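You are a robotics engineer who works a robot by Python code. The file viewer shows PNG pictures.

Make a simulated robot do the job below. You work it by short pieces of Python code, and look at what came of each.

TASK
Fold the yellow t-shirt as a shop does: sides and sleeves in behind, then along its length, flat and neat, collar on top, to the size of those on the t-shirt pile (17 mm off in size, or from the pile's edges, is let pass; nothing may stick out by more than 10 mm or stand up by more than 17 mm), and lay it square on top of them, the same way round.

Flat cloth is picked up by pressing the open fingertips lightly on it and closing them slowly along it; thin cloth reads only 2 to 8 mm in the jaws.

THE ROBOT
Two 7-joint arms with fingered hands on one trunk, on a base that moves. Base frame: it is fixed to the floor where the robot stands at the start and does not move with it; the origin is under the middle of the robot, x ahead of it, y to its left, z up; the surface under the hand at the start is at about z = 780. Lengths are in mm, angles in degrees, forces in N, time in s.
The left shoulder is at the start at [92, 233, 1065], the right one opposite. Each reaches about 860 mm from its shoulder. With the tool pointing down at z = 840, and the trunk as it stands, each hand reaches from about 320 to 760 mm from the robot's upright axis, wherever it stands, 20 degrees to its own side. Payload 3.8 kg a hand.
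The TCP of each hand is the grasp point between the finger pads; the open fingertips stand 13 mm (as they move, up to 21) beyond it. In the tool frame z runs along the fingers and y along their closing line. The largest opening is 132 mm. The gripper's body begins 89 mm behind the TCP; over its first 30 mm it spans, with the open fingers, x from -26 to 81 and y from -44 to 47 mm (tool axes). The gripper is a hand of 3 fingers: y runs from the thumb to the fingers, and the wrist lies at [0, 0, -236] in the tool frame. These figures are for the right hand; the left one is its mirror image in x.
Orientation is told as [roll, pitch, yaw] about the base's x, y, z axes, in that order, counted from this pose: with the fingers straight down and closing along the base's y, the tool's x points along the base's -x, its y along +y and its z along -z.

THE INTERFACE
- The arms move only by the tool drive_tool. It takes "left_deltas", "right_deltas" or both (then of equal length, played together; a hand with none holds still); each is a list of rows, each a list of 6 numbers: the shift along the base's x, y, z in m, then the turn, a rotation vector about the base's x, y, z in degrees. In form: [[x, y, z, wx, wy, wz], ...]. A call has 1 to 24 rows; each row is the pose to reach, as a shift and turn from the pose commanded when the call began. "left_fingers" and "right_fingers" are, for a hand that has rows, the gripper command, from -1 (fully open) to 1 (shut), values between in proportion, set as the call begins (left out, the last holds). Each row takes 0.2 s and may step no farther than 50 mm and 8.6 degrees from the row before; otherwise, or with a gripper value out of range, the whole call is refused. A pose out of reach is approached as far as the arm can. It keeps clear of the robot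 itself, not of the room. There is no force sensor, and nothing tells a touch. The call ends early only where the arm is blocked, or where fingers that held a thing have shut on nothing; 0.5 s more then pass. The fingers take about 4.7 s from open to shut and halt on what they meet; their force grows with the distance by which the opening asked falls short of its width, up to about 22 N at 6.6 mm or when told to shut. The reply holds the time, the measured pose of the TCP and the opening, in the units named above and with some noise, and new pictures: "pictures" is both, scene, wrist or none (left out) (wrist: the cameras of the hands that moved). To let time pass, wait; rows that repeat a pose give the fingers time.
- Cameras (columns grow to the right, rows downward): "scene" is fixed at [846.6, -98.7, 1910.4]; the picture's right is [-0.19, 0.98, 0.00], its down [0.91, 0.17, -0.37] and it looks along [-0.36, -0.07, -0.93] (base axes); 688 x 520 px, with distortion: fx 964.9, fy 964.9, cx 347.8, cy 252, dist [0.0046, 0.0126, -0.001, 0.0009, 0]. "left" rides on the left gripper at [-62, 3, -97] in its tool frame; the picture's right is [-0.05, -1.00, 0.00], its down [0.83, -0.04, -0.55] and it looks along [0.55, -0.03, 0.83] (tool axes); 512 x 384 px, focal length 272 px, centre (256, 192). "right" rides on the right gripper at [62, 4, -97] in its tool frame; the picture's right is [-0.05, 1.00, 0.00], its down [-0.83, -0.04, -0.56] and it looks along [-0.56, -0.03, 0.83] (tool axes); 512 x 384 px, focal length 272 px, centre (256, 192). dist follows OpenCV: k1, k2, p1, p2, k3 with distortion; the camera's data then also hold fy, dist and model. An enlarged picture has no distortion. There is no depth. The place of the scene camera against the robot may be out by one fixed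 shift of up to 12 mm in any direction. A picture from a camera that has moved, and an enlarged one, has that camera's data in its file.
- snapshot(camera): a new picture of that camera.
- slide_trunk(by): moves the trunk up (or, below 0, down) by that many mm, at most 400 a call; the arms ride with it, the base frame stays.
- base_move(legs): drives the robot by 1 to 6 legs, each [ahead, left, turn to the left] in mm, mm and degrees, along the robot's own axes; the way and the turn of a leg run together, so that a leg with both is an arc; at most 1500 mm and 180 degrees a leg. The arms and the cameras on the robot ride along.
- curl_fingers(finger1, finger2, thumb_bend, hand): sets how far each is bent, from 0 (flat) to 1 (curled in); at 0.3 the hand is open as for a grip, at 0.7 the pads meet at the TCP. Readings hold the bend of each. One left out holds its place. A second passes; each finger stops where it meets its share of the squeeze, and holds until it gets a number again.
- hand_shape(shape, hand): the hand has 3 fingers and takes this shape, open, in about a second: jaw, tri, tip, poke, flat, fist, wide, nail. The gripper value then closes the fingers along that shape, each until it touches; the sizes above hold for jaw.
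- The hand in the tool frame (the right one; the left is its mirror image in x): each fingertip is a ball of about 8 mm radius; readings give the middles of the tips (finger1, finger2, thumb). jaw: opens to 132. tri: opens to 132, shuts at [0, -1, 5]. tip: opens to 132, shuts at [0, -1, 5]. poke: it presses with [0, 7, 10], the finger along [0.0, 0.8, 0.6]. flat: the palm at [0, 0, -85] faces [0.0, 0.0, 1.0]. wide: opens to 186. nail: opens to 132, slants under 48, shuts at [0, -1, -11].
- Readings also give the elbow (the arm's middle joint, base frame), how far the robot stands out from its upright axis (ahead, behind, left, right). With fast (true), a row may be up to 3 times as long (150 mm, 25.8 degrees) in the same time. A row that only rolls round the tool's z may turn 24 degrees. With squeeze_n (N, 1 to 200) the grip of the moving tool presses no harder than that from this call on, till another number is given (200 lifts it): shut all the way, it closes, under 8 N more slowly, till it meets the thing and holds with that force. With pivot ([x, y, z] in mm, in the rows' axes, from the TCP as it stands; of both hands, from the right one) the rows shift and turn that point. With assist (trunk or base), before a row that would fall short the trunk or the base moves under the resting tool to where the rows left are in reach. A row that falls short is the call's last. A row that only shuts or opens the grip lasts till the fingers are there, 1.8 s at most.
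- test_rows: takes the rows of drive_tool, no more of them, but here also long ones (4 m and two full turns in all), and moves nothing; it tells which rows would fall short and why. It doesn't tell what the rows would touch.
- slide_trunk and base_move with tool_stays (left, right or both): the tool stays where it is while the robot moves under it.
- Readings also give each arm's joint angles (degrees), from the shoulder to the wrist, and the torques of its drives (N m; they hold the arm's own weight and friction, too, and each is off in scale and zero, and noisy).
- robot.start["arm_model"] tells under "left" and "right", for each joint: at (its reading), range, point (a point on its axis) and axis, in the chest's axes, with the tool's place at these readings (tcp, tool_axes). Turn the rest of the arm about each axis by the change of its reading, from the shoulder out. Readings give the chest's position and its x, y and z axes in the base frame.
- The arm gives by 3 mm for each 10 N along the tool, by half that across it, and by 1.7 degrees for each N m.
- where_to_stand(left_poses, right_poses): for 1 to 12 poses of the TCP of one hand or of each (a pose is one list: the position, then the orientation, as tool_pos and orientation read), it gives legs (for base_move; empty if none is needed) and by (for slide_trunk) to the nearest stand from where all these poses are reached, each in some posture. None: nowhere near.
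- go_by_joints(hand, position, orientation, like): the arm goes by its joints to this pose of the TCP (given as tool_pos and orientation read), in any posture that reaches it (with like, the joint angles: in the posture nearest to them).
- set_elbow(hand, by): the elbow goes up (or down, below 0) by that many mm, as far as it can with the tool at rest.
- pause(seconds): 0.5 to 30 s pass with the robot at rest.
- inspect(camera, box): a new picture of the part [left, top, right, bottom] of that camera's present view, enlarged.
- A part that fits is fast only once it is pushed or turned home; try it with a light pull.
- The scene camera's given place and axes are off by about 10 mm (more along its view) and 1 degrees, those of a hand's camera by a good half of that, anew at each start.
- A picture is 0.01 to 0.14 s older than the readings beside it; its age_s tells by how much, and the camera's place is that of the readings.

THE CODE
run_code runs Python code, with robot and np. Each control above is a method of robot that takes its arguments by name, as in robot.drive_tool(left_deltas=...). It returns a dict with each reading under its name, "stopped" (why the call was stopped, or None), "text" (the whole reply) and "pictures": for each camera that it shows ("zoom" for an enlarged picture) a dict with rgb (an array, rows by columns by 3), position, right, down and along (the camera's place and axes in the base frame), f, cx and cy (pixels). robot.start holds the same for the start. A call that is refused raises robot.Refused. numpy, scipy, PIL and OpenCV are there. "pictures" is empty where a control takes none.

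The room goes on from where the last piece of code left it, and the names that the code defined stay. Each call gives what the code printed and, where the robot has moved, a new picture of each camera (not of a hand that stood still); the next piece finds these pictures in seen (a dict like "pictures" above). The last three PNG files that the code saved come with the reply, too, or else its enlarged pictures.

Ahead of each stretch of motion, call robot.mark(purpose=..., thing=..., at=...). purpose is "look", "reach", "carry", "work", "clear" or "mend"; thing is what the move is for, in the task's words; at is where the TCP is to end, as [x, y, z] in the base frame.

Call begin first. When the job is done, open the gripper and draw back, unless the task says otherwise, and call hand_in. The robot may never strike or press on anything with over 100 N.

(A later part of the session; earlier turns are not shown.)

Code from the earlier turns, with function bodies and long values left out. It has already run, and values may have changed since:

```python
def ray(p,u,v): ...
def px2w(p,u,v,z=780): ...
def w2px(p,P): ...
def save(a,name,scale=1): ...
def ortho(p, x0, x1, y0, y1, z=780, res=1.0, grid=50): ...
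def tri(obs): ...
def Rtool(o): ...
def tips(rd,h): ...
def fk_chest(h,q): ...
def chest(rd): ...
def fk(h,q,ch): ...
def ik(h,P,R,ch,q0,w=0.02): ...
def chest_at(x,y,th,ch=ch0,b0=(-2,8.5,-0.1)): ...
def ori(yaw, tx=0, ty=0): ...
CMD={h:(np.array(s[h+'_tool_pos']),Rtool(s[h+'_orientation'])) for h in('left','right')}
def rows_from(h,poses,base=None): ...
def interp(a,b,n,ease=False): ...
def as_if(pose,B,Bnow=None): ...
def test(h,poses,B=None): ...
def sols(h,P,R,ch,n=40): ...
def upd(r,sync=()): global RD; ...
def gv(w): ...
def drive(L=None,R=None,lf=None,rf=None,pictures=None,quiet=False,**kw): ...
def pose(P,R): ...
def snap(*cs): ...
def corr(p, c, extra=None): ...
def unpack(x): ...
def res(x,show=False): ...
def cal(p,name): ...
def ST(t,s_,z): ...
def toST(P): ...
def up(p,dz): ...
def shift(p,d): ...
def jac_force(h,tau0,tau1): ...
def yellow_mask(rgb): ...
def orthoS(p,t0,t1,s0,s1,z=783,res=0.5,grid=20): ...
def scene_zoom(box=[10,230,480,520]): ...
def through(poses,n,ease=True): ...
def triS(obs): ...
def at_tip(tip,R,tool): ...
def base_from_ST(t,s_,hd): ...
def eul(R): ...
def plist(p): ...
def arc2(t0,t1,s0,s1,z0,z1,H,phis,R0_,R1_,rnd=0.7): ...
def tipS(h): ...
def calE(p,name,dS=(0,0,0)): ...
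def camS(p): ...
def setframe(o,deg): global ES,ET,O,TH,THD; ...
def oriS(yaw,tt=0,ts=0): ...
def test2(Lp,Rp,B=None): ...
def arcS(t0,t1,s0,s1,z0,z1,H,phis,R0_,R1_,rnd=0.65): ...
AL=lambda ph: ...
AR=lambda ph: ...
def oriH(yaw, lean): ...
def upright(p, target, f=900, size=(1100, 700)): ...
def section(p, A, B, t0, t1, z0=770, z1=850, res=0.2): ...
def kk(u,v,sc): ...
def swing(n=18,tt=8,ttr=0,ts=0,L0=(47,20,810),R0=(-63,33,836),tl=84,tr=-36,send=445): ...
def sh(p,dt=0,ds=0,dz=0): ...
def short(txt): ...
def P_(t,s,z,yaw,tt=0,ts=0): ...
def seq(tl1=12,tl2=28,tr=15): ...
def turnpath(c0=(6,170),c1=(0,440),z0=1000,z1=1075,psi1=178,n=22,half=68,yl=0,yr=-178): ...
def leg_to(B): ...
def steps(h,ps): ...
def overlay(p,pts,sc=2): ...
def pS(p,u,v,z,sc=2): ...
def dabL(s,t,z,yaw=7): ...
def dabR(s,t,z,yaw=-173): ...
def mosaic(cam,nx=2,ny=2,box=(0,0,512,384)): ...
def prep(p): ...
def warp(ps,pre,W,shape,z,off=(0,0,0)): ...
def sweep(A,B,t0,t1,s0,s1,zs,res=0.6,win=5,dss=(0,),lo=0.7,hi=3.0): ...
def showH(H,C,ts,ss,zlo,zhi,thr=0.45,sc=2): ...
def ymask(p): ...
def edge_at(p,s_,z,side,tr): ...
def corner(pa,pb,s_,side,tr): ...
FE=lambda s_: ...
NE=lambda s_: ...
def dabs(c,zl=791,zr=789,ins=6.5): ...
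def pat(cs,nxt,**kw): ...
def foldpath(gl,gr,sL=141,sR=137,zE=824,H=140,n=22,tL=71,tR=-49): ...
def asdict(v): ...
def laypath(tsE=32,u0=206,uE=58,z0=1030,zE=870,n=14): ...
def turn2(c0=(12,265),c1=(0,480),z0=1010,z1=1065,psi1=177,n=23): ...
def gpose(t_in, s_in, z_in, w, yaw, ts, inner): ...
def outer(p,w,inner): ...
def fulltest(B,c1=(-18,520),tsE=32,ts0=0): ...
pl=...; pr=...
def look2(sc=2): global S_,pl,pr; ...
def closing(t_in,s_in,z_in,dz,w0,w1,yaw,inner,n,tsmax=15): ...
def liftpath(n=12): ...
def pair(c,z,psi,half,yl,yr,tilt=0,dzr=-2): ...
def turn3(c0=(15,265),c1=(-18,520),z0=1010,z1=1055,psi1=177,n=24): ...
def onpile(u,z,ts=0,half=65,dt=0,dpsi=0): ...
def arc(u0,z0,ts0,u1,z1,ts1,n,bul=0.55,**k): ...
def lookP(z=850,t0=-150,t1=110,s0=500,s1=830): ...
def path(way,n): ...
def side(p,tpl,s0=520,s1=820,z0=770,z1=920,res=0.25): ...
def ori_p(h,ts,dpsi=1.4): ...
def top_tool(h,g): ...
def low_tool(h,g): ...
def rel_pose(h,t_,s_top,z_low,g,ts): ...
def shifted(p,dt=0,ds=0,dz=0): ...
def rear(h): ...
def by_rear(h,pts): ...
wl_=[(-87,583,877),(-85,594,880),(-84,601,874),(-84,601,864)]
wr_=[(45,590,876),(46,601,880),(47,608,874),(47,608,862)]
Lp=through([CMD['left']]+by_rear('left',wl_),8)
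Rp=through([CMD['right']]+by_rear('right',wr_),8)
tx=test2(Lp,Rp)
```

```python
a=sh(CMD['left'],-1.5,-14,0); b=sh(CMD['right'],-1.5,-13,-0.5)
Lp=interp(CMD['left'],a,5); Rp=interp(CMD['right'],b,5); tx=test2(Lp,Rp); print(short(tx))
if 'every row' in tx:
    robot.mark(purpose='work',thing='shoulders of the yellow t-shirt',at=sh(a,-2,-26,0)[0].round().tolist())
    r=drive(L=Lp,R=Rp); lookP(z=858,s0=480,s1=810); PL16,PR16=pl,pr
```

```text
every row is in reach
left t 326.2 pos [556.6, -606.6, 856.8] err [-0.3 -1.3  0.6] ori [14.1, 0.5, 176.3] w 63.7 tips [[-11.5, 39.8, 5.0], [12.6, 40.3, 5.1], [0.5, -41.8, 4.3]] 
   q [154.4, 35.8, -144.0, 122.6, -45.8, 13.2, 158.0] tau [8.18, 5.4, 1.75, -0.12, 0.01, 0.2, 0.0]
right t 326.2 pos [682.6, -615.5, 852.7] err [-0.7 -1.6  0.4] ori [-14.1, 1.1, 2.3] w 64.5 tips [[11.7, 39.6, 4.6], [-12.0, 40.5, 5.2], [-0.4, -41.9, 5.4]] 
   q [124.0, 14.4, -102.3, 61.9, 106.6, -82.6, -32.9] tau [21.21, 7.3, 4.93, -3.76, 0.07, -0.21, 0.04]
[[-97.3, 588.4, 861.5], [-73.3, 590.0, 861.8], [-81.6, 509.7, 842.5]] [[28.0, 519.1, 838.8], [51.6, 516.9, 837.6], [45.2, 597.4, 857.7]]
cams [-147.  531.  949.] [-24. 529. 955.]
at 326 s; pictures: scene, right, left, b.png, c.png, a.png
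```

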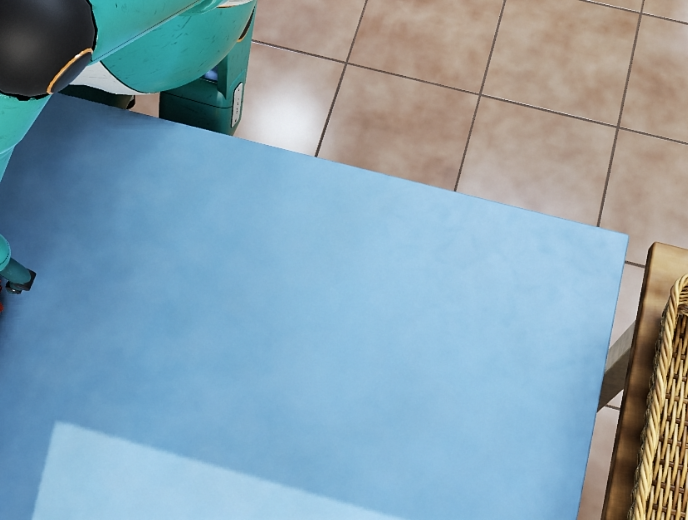

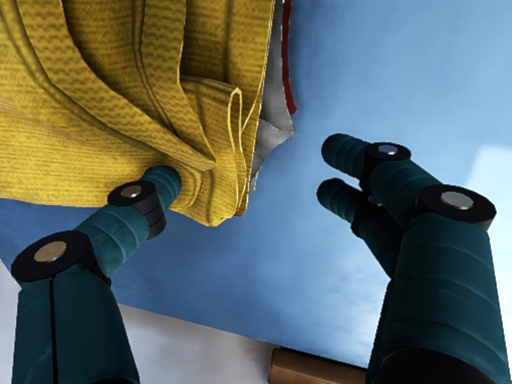

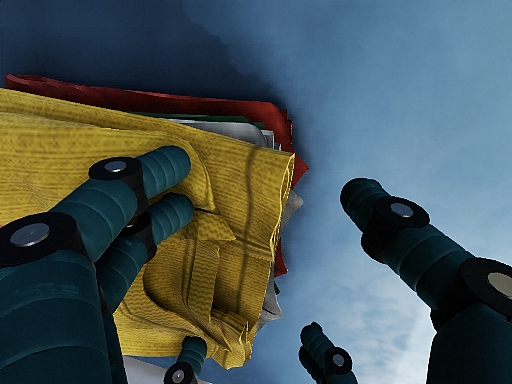

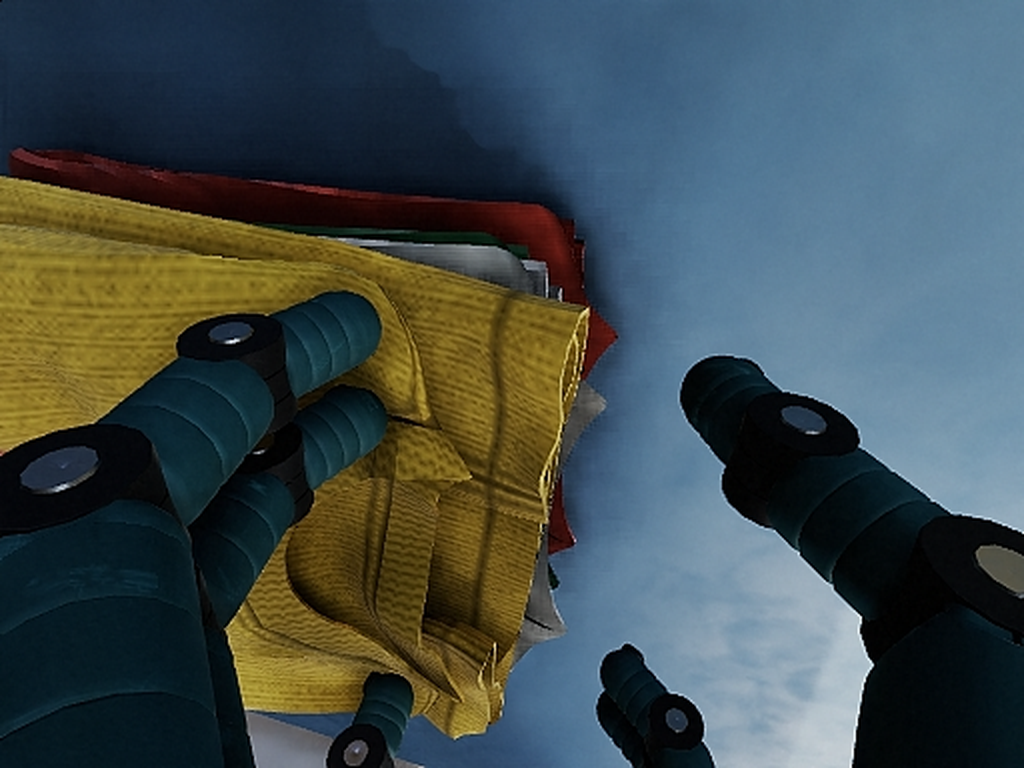

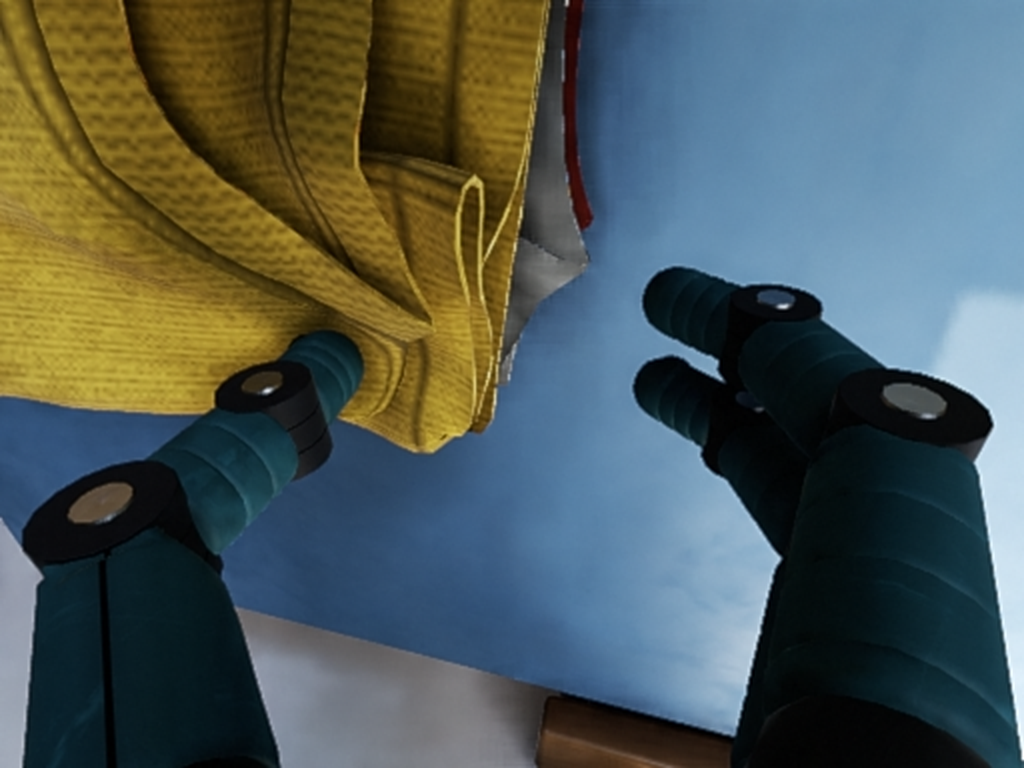

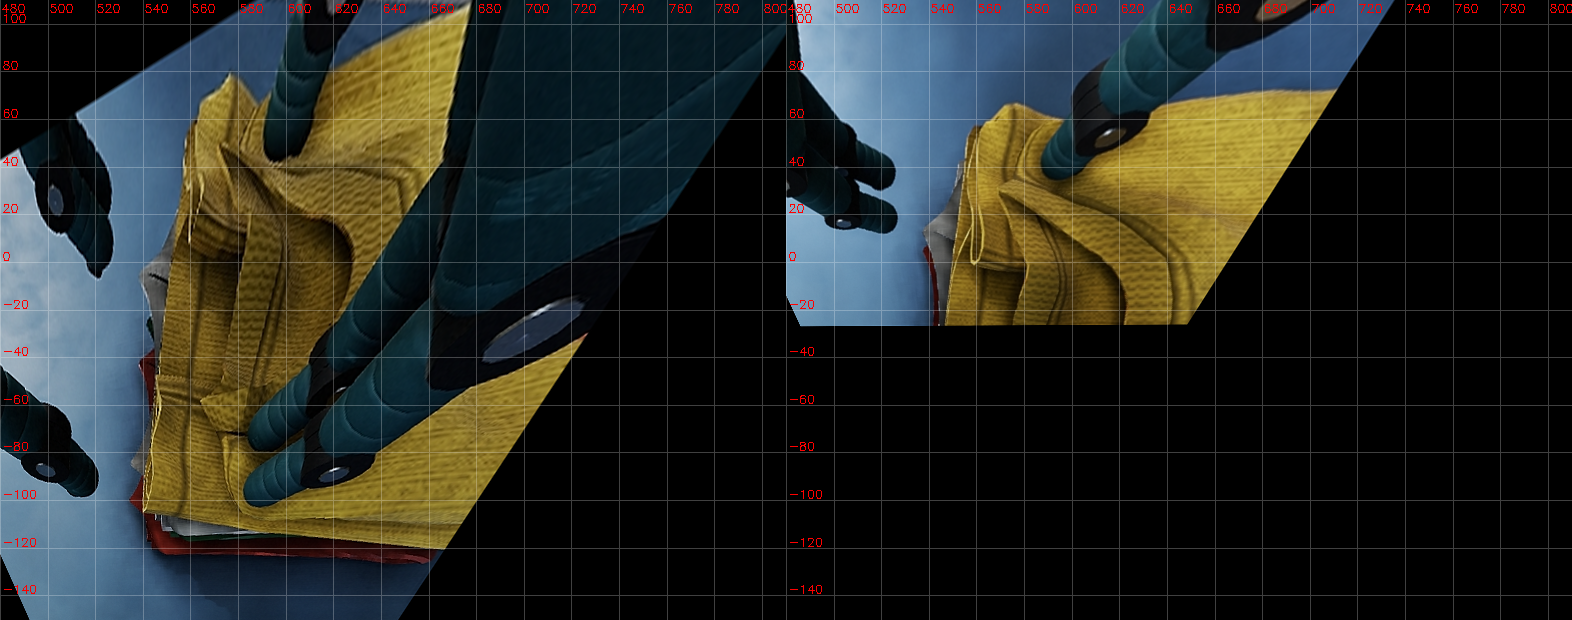

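```python
a0=up(CMD['left'],-2.8); b0=up(CMD['right'],-1.8)
a=sh(a0,-1.5,-13,-1); b=sh(b0,-1,-11,-1)
Lp=[a0]+interp(a0,a,5); Rp=[b0]+interp(b0,b,5); tx=test2(Lp,Rp); print(short(tx))
if 'every row' in tx:
    r=drive(L=Lp,R=Rp); lookP(z=858,s0=480,s1=810); PL17,PR17=pl,pr
```

```text
every row is in reach
left t 330.4 pos [555.5, -594.9, 853.8] err [-0.2 -2.6  1.4] ori [14.4, 0.5, 176.4] w 64.2 tips [[-12.1, 40.8, 4.6], [12.6, 40.3, 5.1], [0.5, -41.8, 4.3]] 
   q [154.6, 36.7, -145.9, 124.2, -46.5, 11.5, 157.2] tau [7.18, 3.42, 0.62, 0.94, 0.02, 0.45, -0.09]
right t 330.4 pos [682.3, -604.8, 850.2] err [-0.2 -1.9  0.7] ori [-14.2, 1.1, 2.2] w 64.2 tips [[11.7, 39.6, 4.6], [-12.0, 40.5, 5.2], [0.4, -40.9, 4.0]] 
   q [123.7, 12.4, -101.9, 59.6, 106.5, -83.1, -32.9] tau [20.45, 6.3, 5.02, -3.34, 0.12, -0.01, -0.02]
[[-99.2, 577.5, 859.4], [-74.5, 578.2, 859.0], [-82.9, 498.1, 839.2]] [[27.6, 508.4, 836.3], [51.2, 506.3, 835.0], [43.7, 585.5, 856.4]]
cams [-149.  519.  946.] [-24. 518. 952.]
at 330 s; pictures: scene, right, left, b.png, c.png, a.png
```

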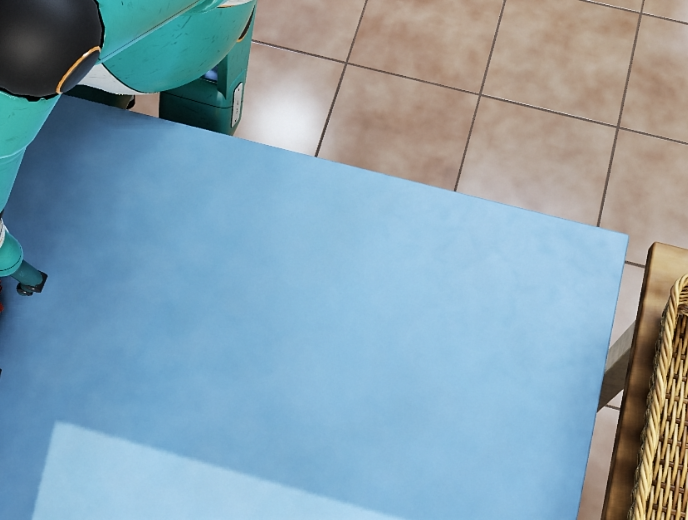

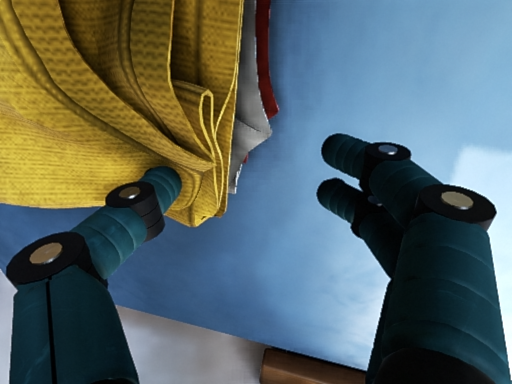

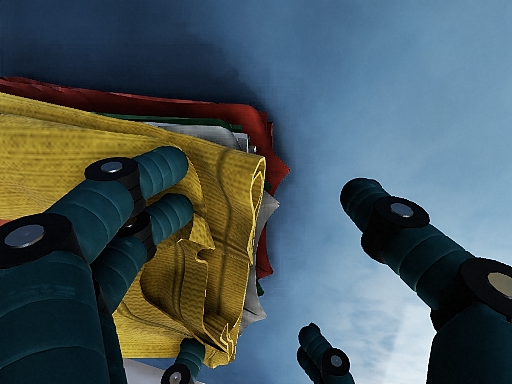

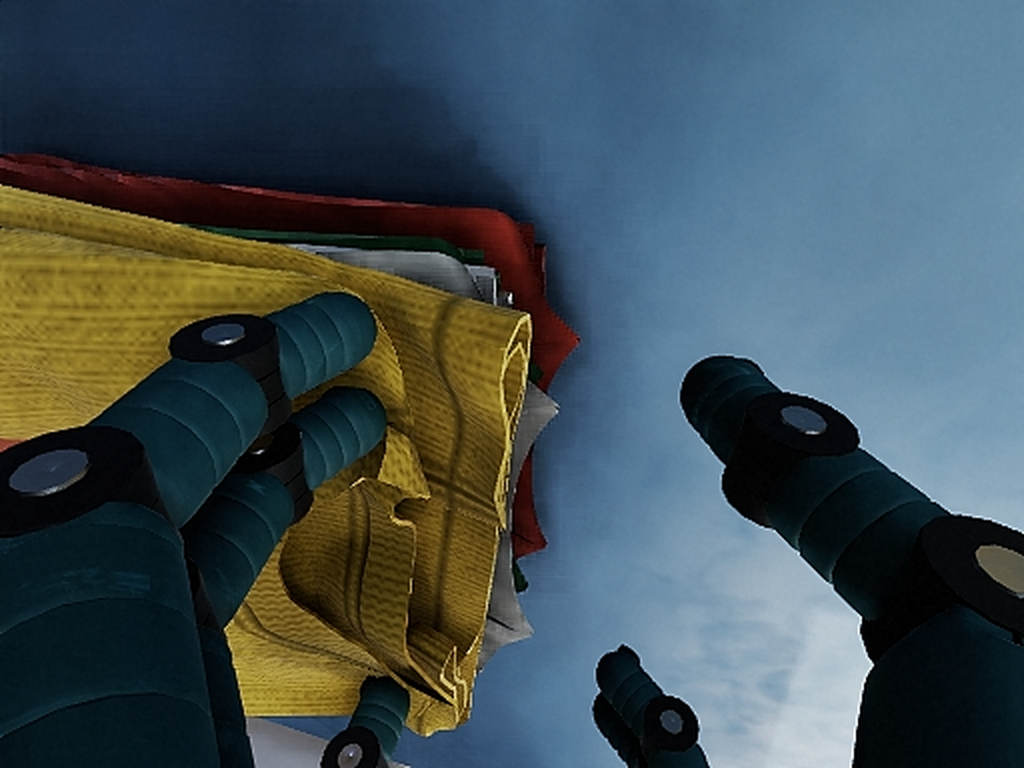

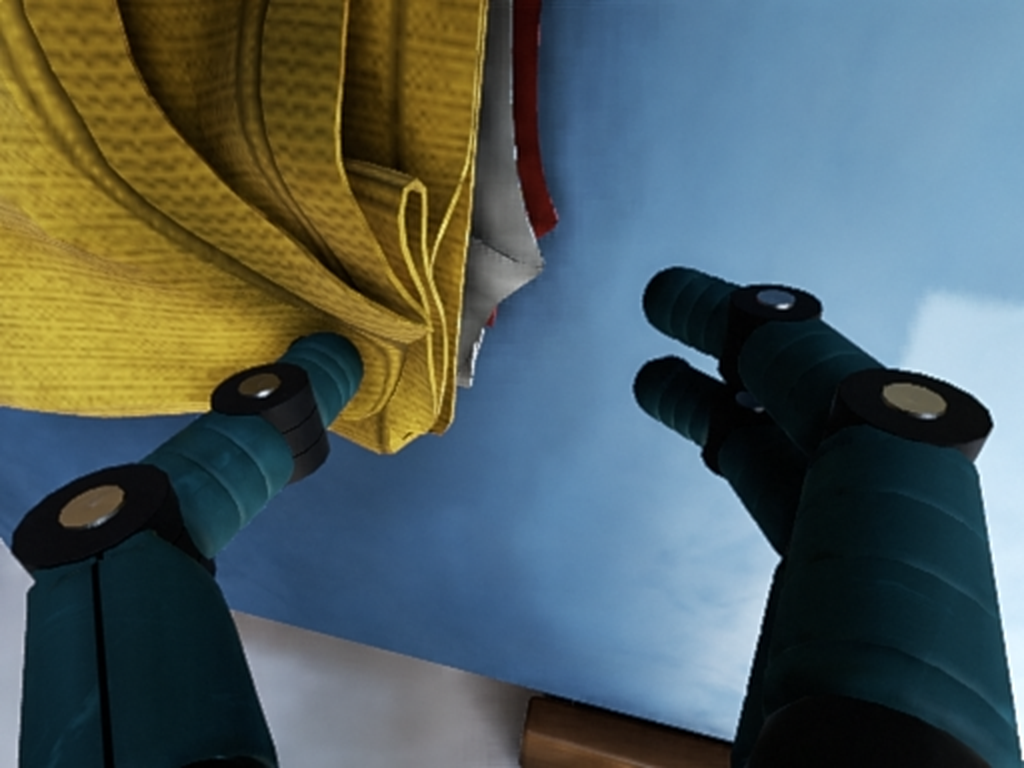

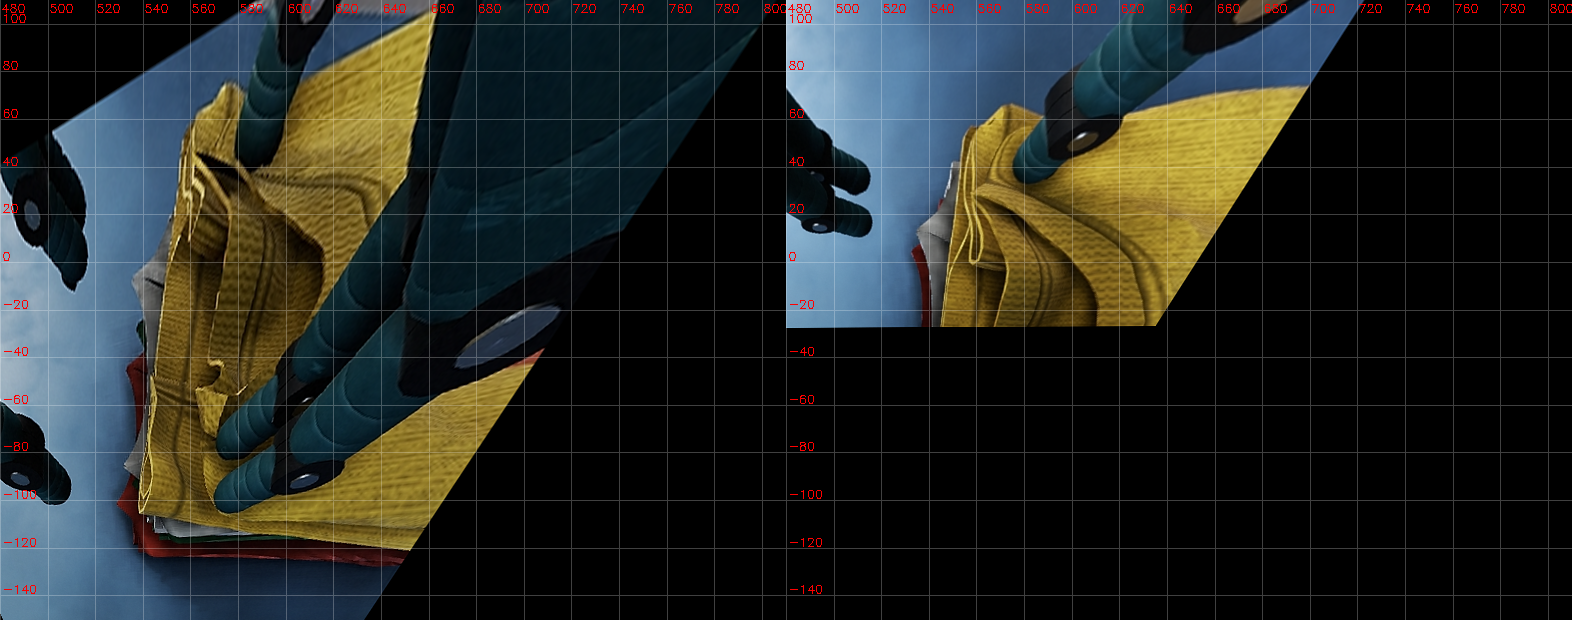

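```python
Z=cal(robot.inspect(camera='left',box=[140,180,280,285])['pictures']['zoom'],'left'); save(Z['rgb'],'a.png',2)
Z2=cal(robot.inspect(camera='left',box=[130,270,270,375])['pictures']['zoom'],'left'); save(Z2['rgb'],'b.png',2)
Z3=cal(robot.inspect(camera='right',box=[120,100,300,235])['pictures']['zoom'],'right'); save(Z3['rgb'],'c.png',2)
```

```text
at 334 s; pictures: a.png, b.png, c.png
```

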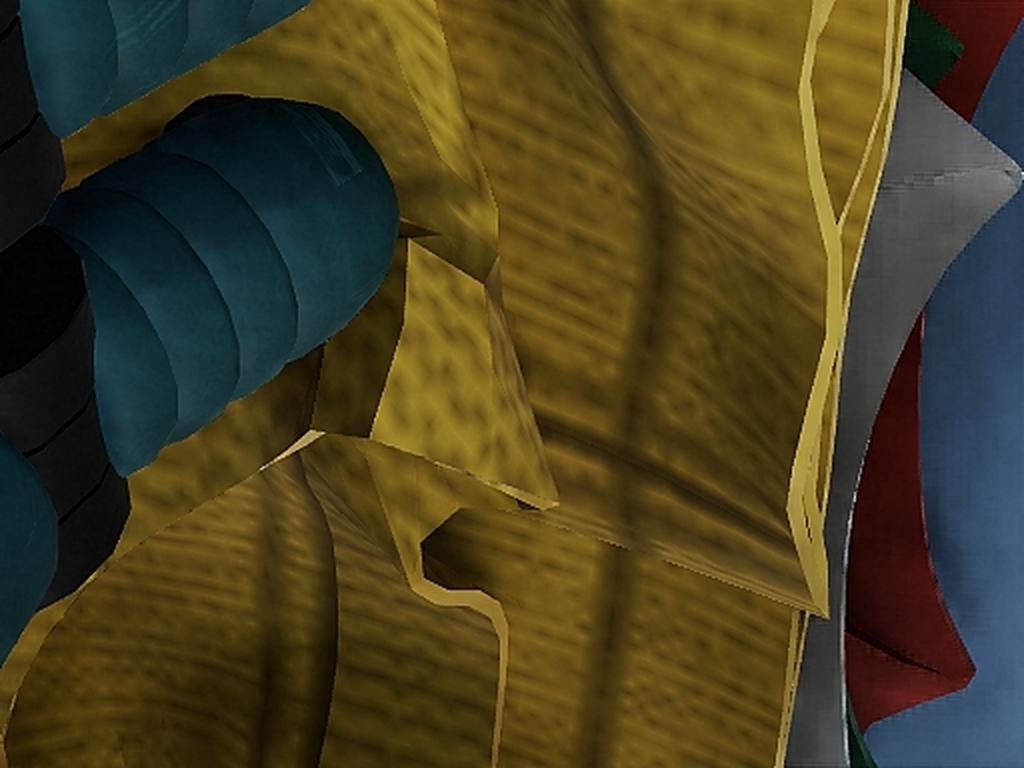

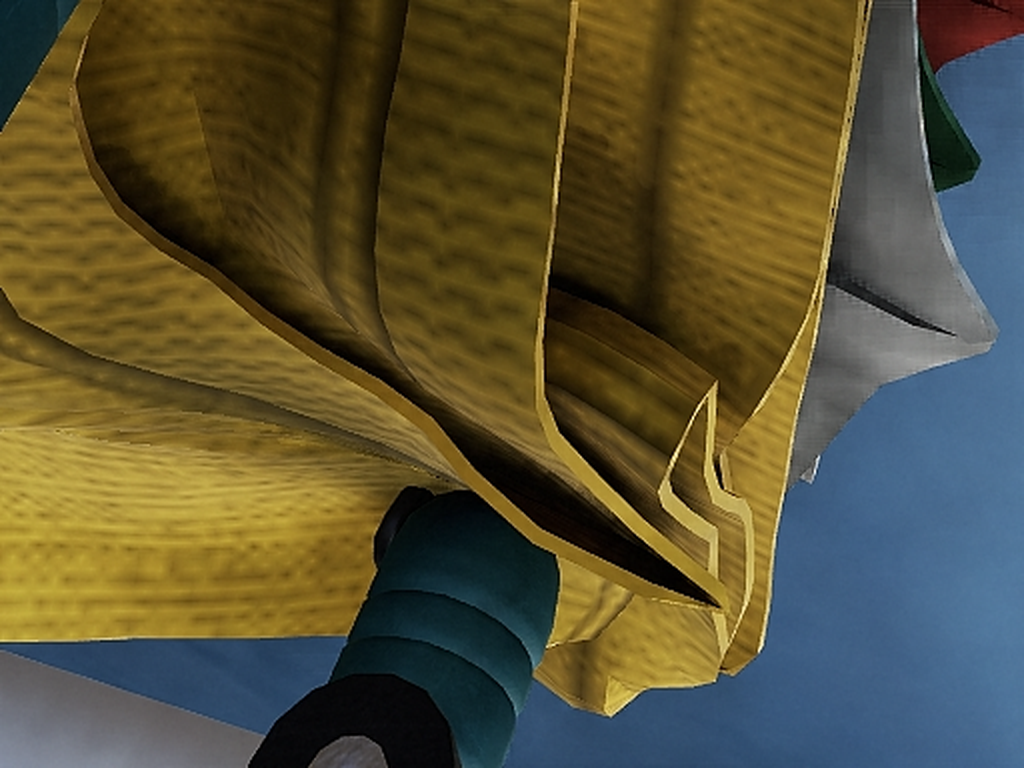

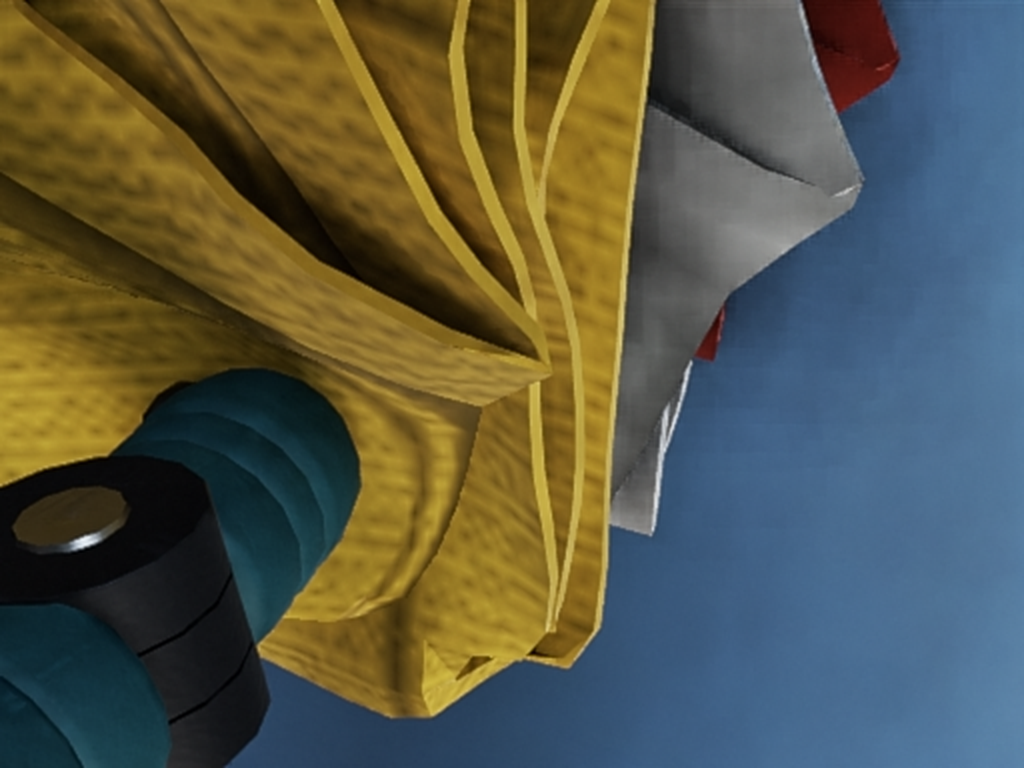

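```python
a0=CMD['left']; b0=CMD['right']
a=sh(a0,1.5,-13,0); b=sh(b0,0,-11,-0.3)
Lp=interp(a0,a,5); Rp=interp(b0,b,5); tx=test2(Lp,Rp); print(short(tx))
if 'every row' in tx:
    r=drive(L=Lp,R=Rp); lookP(z=858,s0=480,s1=810); PL18,PR18=pl,pr
```

```text
every row is in reach
left t 335.3 pos [556.7, -581.5, 853.8] err [-0.7 -2.1  1.4] ori [14.4, 0.5, 176.4] w 64.2 tips [[-12.1, 41.4, 6.3], [12.6, 40.3, 5.1], [0.5, -41.8, 4.3]] 
   q [153.9, 39.1, -146.7, 125.3, -50.7, 11.8, 159.0] tau [6.61, 2.72, 0.4, 1.21, 0.03, 0.53, -0.04]
right t 335.3 pos [682.5, -593.6, 849.7] err [-0.2 -1.7  0.5] ori [-14.2, 1.2, 2.2] w 64.0 tips [[11.7, 39.6, 4.6], [-12.0, 40.5, 5.2], [0.4, -40.9, 4.0]] 
   q [123.3, 10.1, -101.5, 56.7, 106.5, -83.7, -33.5] tau [19.82, 6.7, 4.46, -2.91, 0.13, 0.28, 0.02]
[[-98.3, 565.1, 857.9], [-73.6, 564.8, 859.0], [-82.0, 484.7, 839.2]] [[27.5, 497.2, 835.8], [51.1, 495.1, 834.5], [43.7, 574.3, 855.9]]
cams [-148.  506.  946.] [-24. 507. 952.]
at 335 s; pictures: scene, right, left, b.png, c.png, a.png
```

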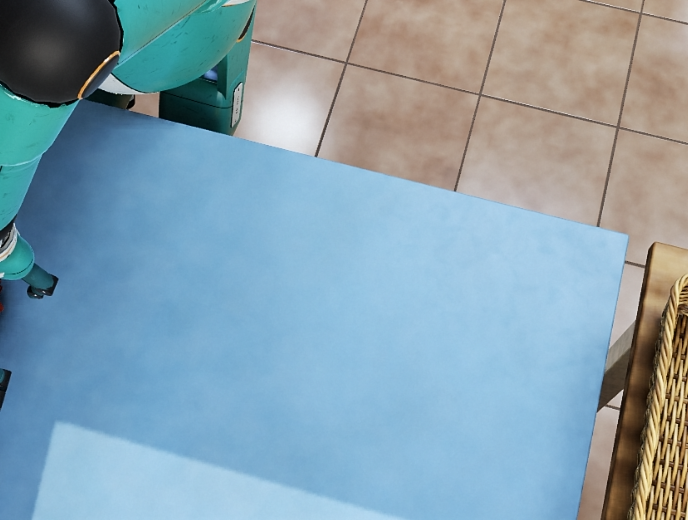

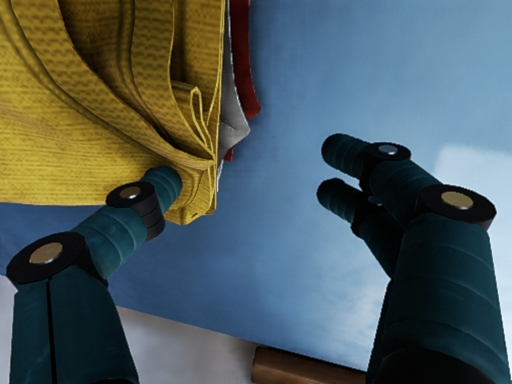

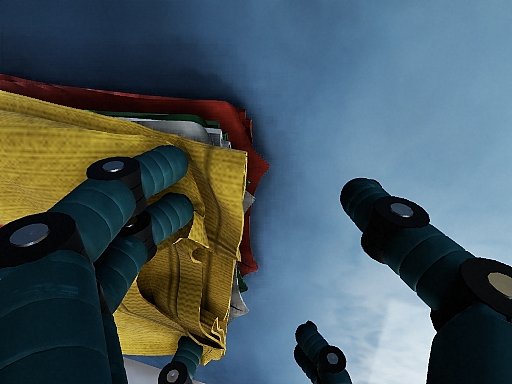

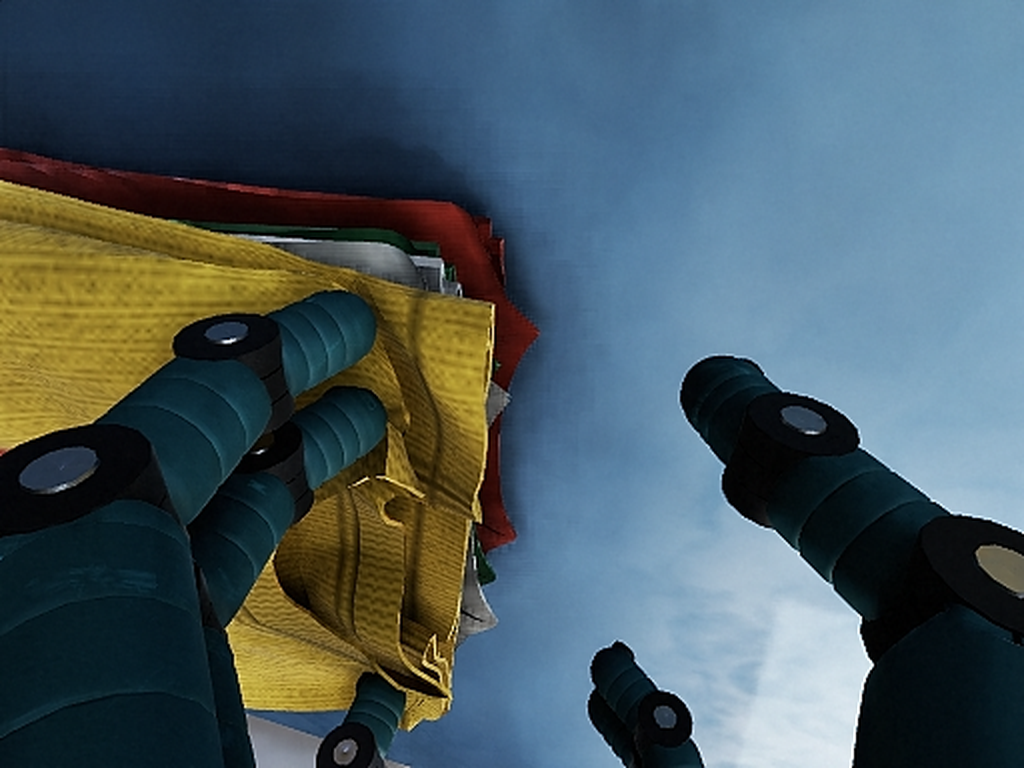

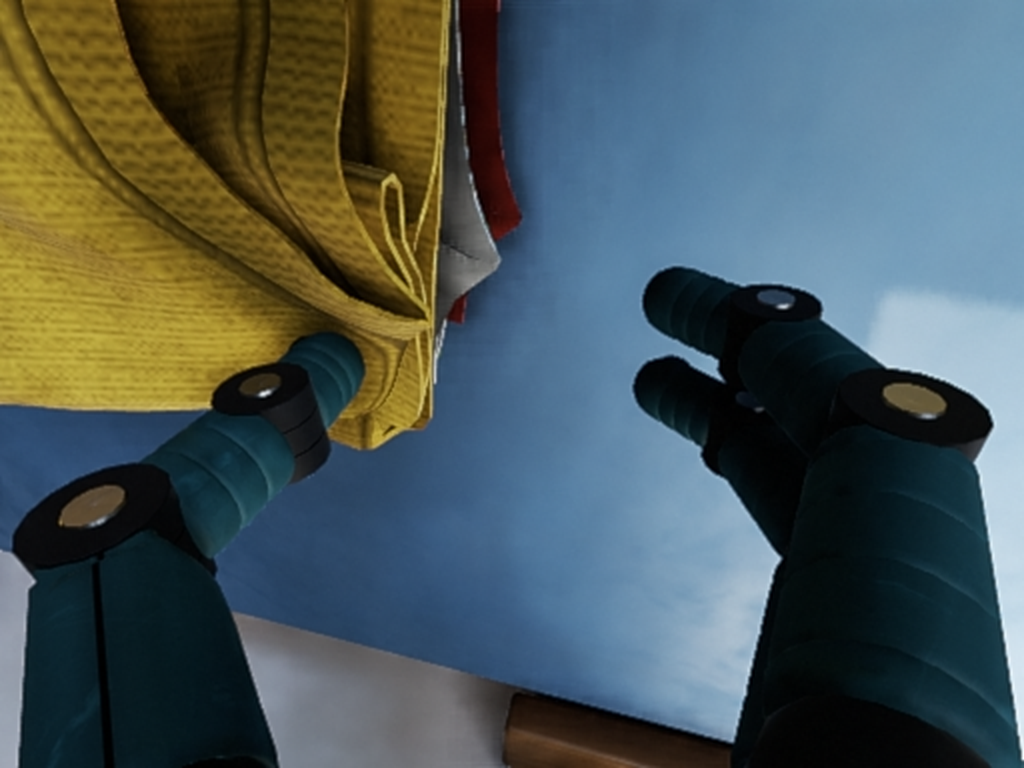

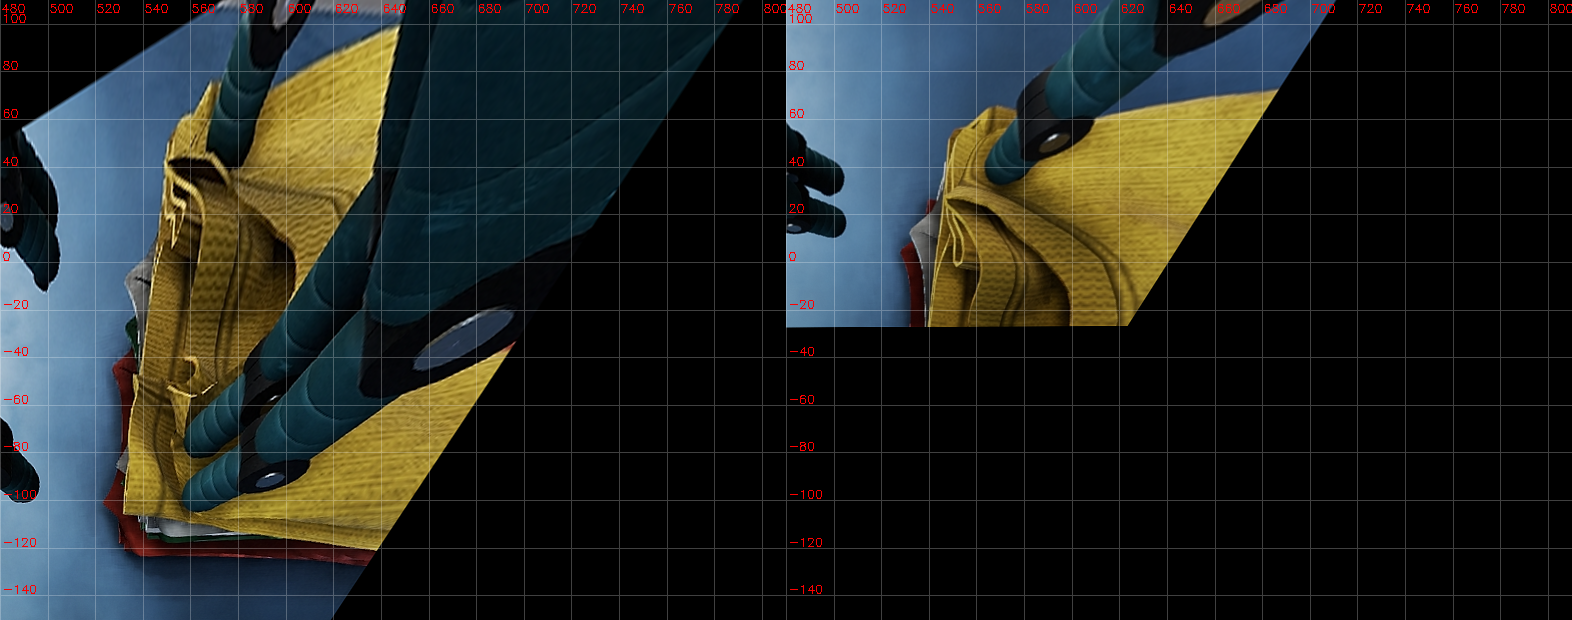

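```python
a,b=onpile(50,945,5,dt=2,dpsi=1.4)
Lp=[up(CMD['left'],8),up(CMD['left'],22)]; Rp=[up(CMD['right'],8),up(CMD['right'],22)]
Lp+=interp(Lp[-1],a,5); Rp+=interp(Rp[-1],b,5); tx=test2(Lp,Rp); print(short(tx),steps('left',Lp))
if 'every row' in tx:
    robot.mark(purpose='look',thing='yellow t-shirt on the pile',at=a[0].round().tolist())
    r=drive(L=Lp,R=Rp,lf=gv(90),rf=gv(90)); lookP(z=860,s0=490,s1=820); PL19,PR19=pl,pr
    ML19=mosaic('left',3,2,(0,0,512,300)); MR19=mosaic('right',3,2,(0,0,512,300))
```

```text
every row is in reach (np.float64(20.53177688212295), np.float64(1.800000000000002))
left t 339.8 pos [554.3, -654.5, 945.5] err [-0.6 -0.7  0.5] ori [5.1, 0.2, 176.4] w 91.8 tips [[-12.1, 52.5, 4.7], [11.7, 53.6, 6.3], [-0.8, -54.0, 3.9]] 
   q [160.6, 34.3, -130.6, 111.5, -38.0, 40.2, 161.0] tau [7.25, 6.91, 2.57, -1.44, 0.01, -0.06, -0.04]
right t 339.8 pos [684.1, -658.3, 943.1] err [-0.8 -0.6  0.1] ori [-4.9, 0.4, 2.4] w 90.2 tips [[12.7, 53.4, 6.0], [-12.1, 53.0, 4.7], [-0.1, -53.4, 4.2]] 
   q [128.4, 31.5, -96.2, 74.8, 110.9, -82.3, -35.9] tau [20.63, 6.83, 5.18, -3.67, 0.03, -0.27, 0.0]
[[-99.7, 649.2, 945.4], [-76.0, 651.4, 944.0], [-83.8, 543.6, 936.8]] [[28.5, 546.5, 932.6], [53.3, 545.3, 933.8], [47.9, 651.8, 943.5]]
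cams [-149.  593. 1039.] [ -22.  589. 1048.]
at 340 s; pictures: scene, right, left, b.png, c.png, a.png
```

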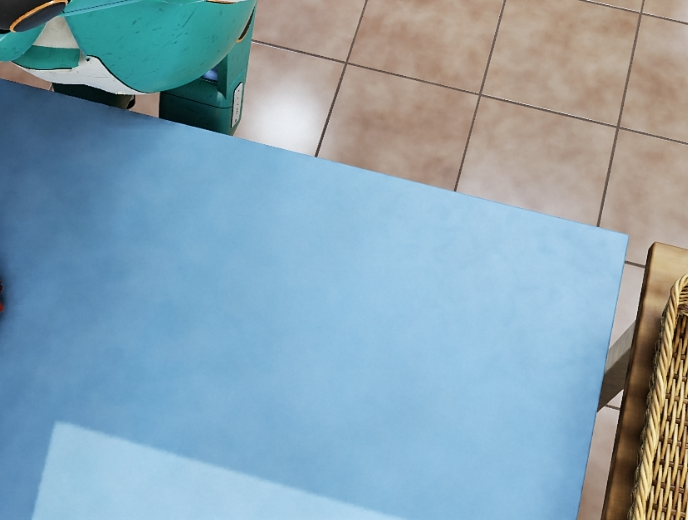

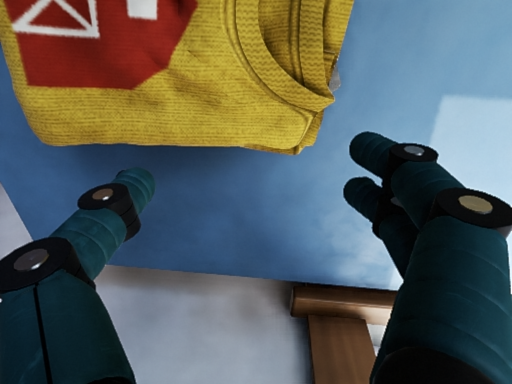

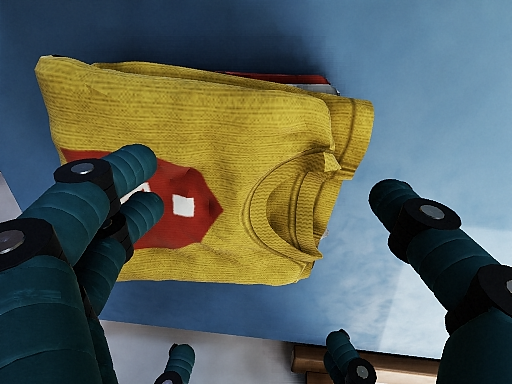

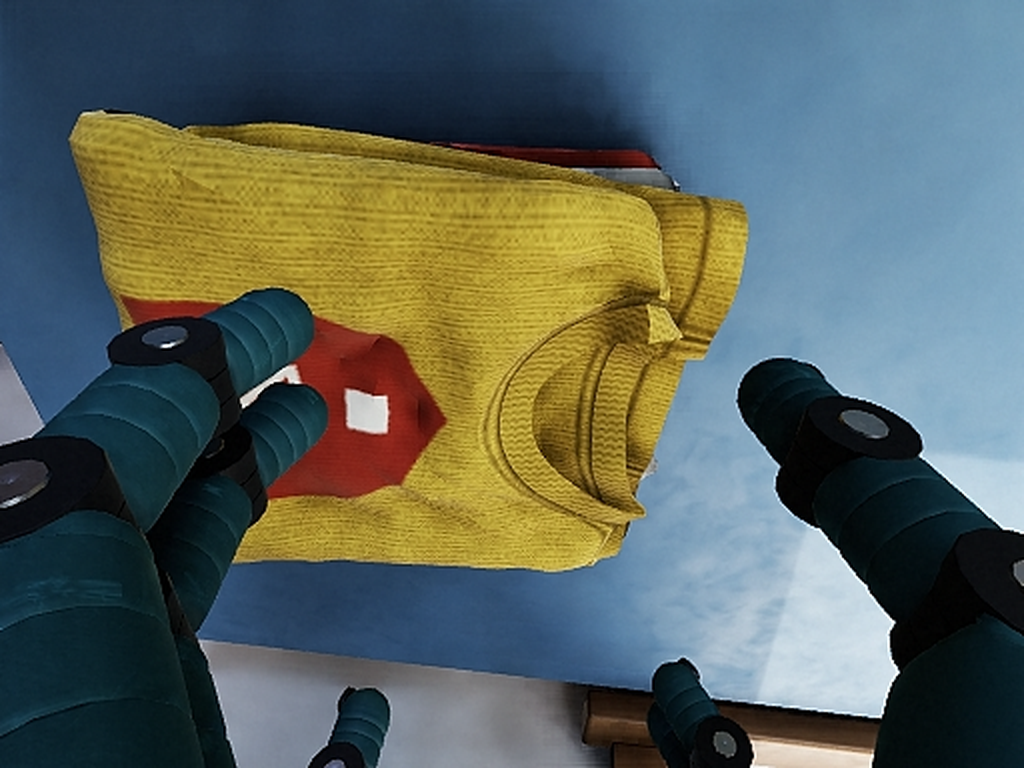

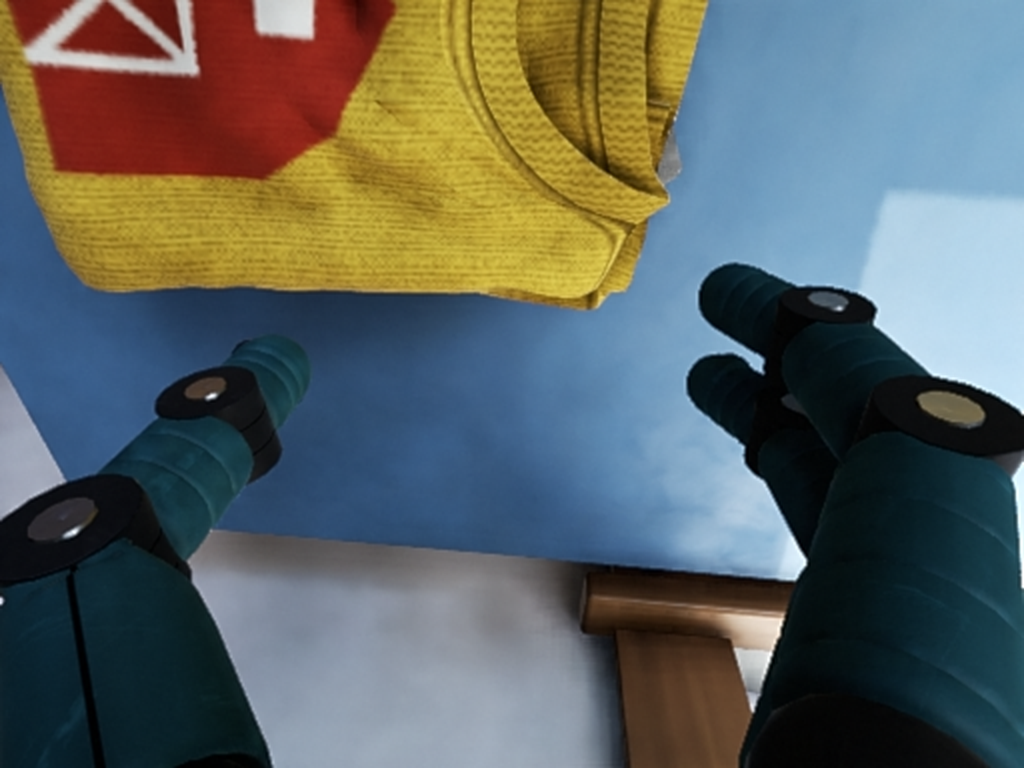

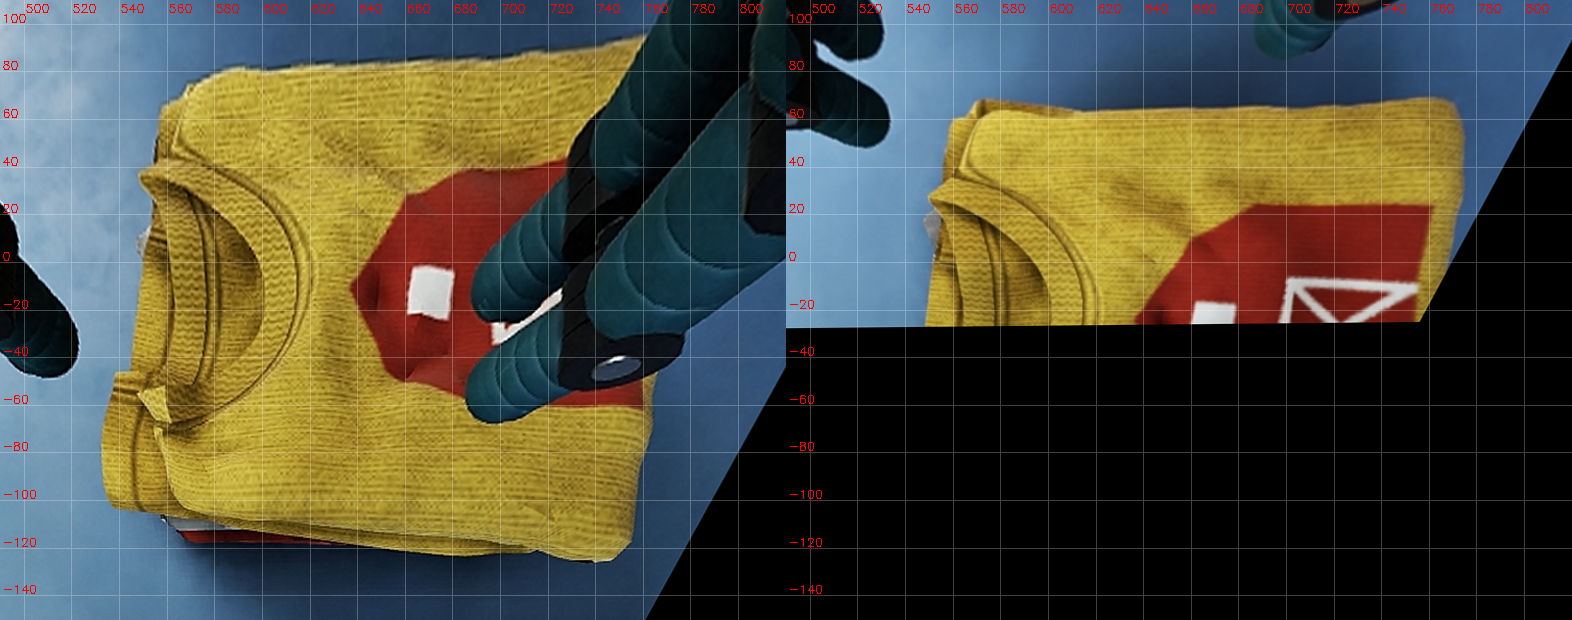

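```python
def cmp(uvl,uvr,dt=8,ds=0): return triS([(PL19,*kk(*uvl,2)),(shifted(PR19,dt,ds),*kk(*uvr,2))])
for nm,l,r_ in [('sq corner a',(388,433),(314,38)),('sq corner b',(346,429),(256,35)),('print tip',(446,421),(394,8)),('print sh',(405,483),(336,133)),('print sh2',(352,497),(266,178)),('collar tip',(644,513),(668,202)),('white tip',(657,468),(680,168)),('sun corner',None,None)]:
    if l: print(nm,cmp(l,r_))
print('table far edge L',[pS(PL19,u,v,777.8) for u,v in((205,640),(580,682),(870,717))]); print('R',[pS(PR19,u,v,777.8) for u,v in((215,531),(580,562),(790,581))])
print('sun L',pS(PL19,760,700,777.8),pS(PL19,800,542,777.8),pS(PL19,1000,457,777.8)); print('sun R',pS(PR19,785,575,777.8),pS(PR19,870,262,777.8),pS(PR19,884,193,777.8),pS(PR19,1020,197,777.8))
Z=cal(robot.inspect(camera='left',box=[15,30,175,150])['pictures']['zoom'],'left'); save(Z['rgb'],'b.png',2)
Z2=cal(robot.inspect(camera='left',box=[240,60,420,195])['pictures']['zoom'],'left'); save(Z2['rgb'],'c.png',2)
zs=np.arange(835,900,1.0); vol,ts_,ss_=sweep(ML19,[shifted(p,8) for p in MR19],-20,90,535,780,zs,dss=(-2,-1,0,1,2,3))
best=vol.max(1).reshape(6,-1); sc=[(b>0.6).sum() for b in best]; print(sc); k=int(np.argmax(sc))
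H=zs[vol[k].argmax(0)]; C=vol[k].max(0); save(showH(H,C,ts_,ss_,840,890,sc=3),'a.png')
```

```text
sq corner a (array([ -8.8, 659. , 868.2]), [[0.7, -0.1], [-1.0, -0.0]])
sq corner b (array([ -9.3, 676.5, 867.7]), [[1.1, -0.2], [-1.6, -0.0]])
print tip (array([-16.1, 634.8, 867.4]), [[0.2, -0.0], [-0.4, -0.0]])
print sh (array([ 15.4, 654.4, 872. ]), [[-0.5, 0.1], [0.7, -0.0]])
print sh2 (array([ 30.1, 681.4, 868.3]), [[-0.5, 0.1], [0.8, -0.1]])
collar tip (array([ 36.2, 549.1, 859.5]), [[-0.7, -0.1], [0.9, 0.0]])
white tip (array([ 30.4, 541.3, 834.8]), [[-1.0, -0.2], [1.4, 0.0]])
table far edge L [array([323.4, 897.9, 777.8]), array([336. , 554.6, 777.8]), array([349.2, 303.9, 777.8])]
R [array([309.2, 834.8, 777.8]), array([317.3, 553.1, 777.8]), array([323.2, 396.8, 777.8])]
sun L [338.2 399.2 777.8] [137.7 423.1 777.8] [ 56.  335.9 777.8]
sun R [316.7 402.3 777.8] [ 75.8 429.5 777.8] [ 42.7 435.3 777.8] [ 42.7 375.3 777.8]
[np.int64(15257), np.int64(18181), np.int64(16775), np.int64(15300), np.int64(13328), np.int64(10691)]
at 340 s; pictures: b.png, c.png, a.png
```

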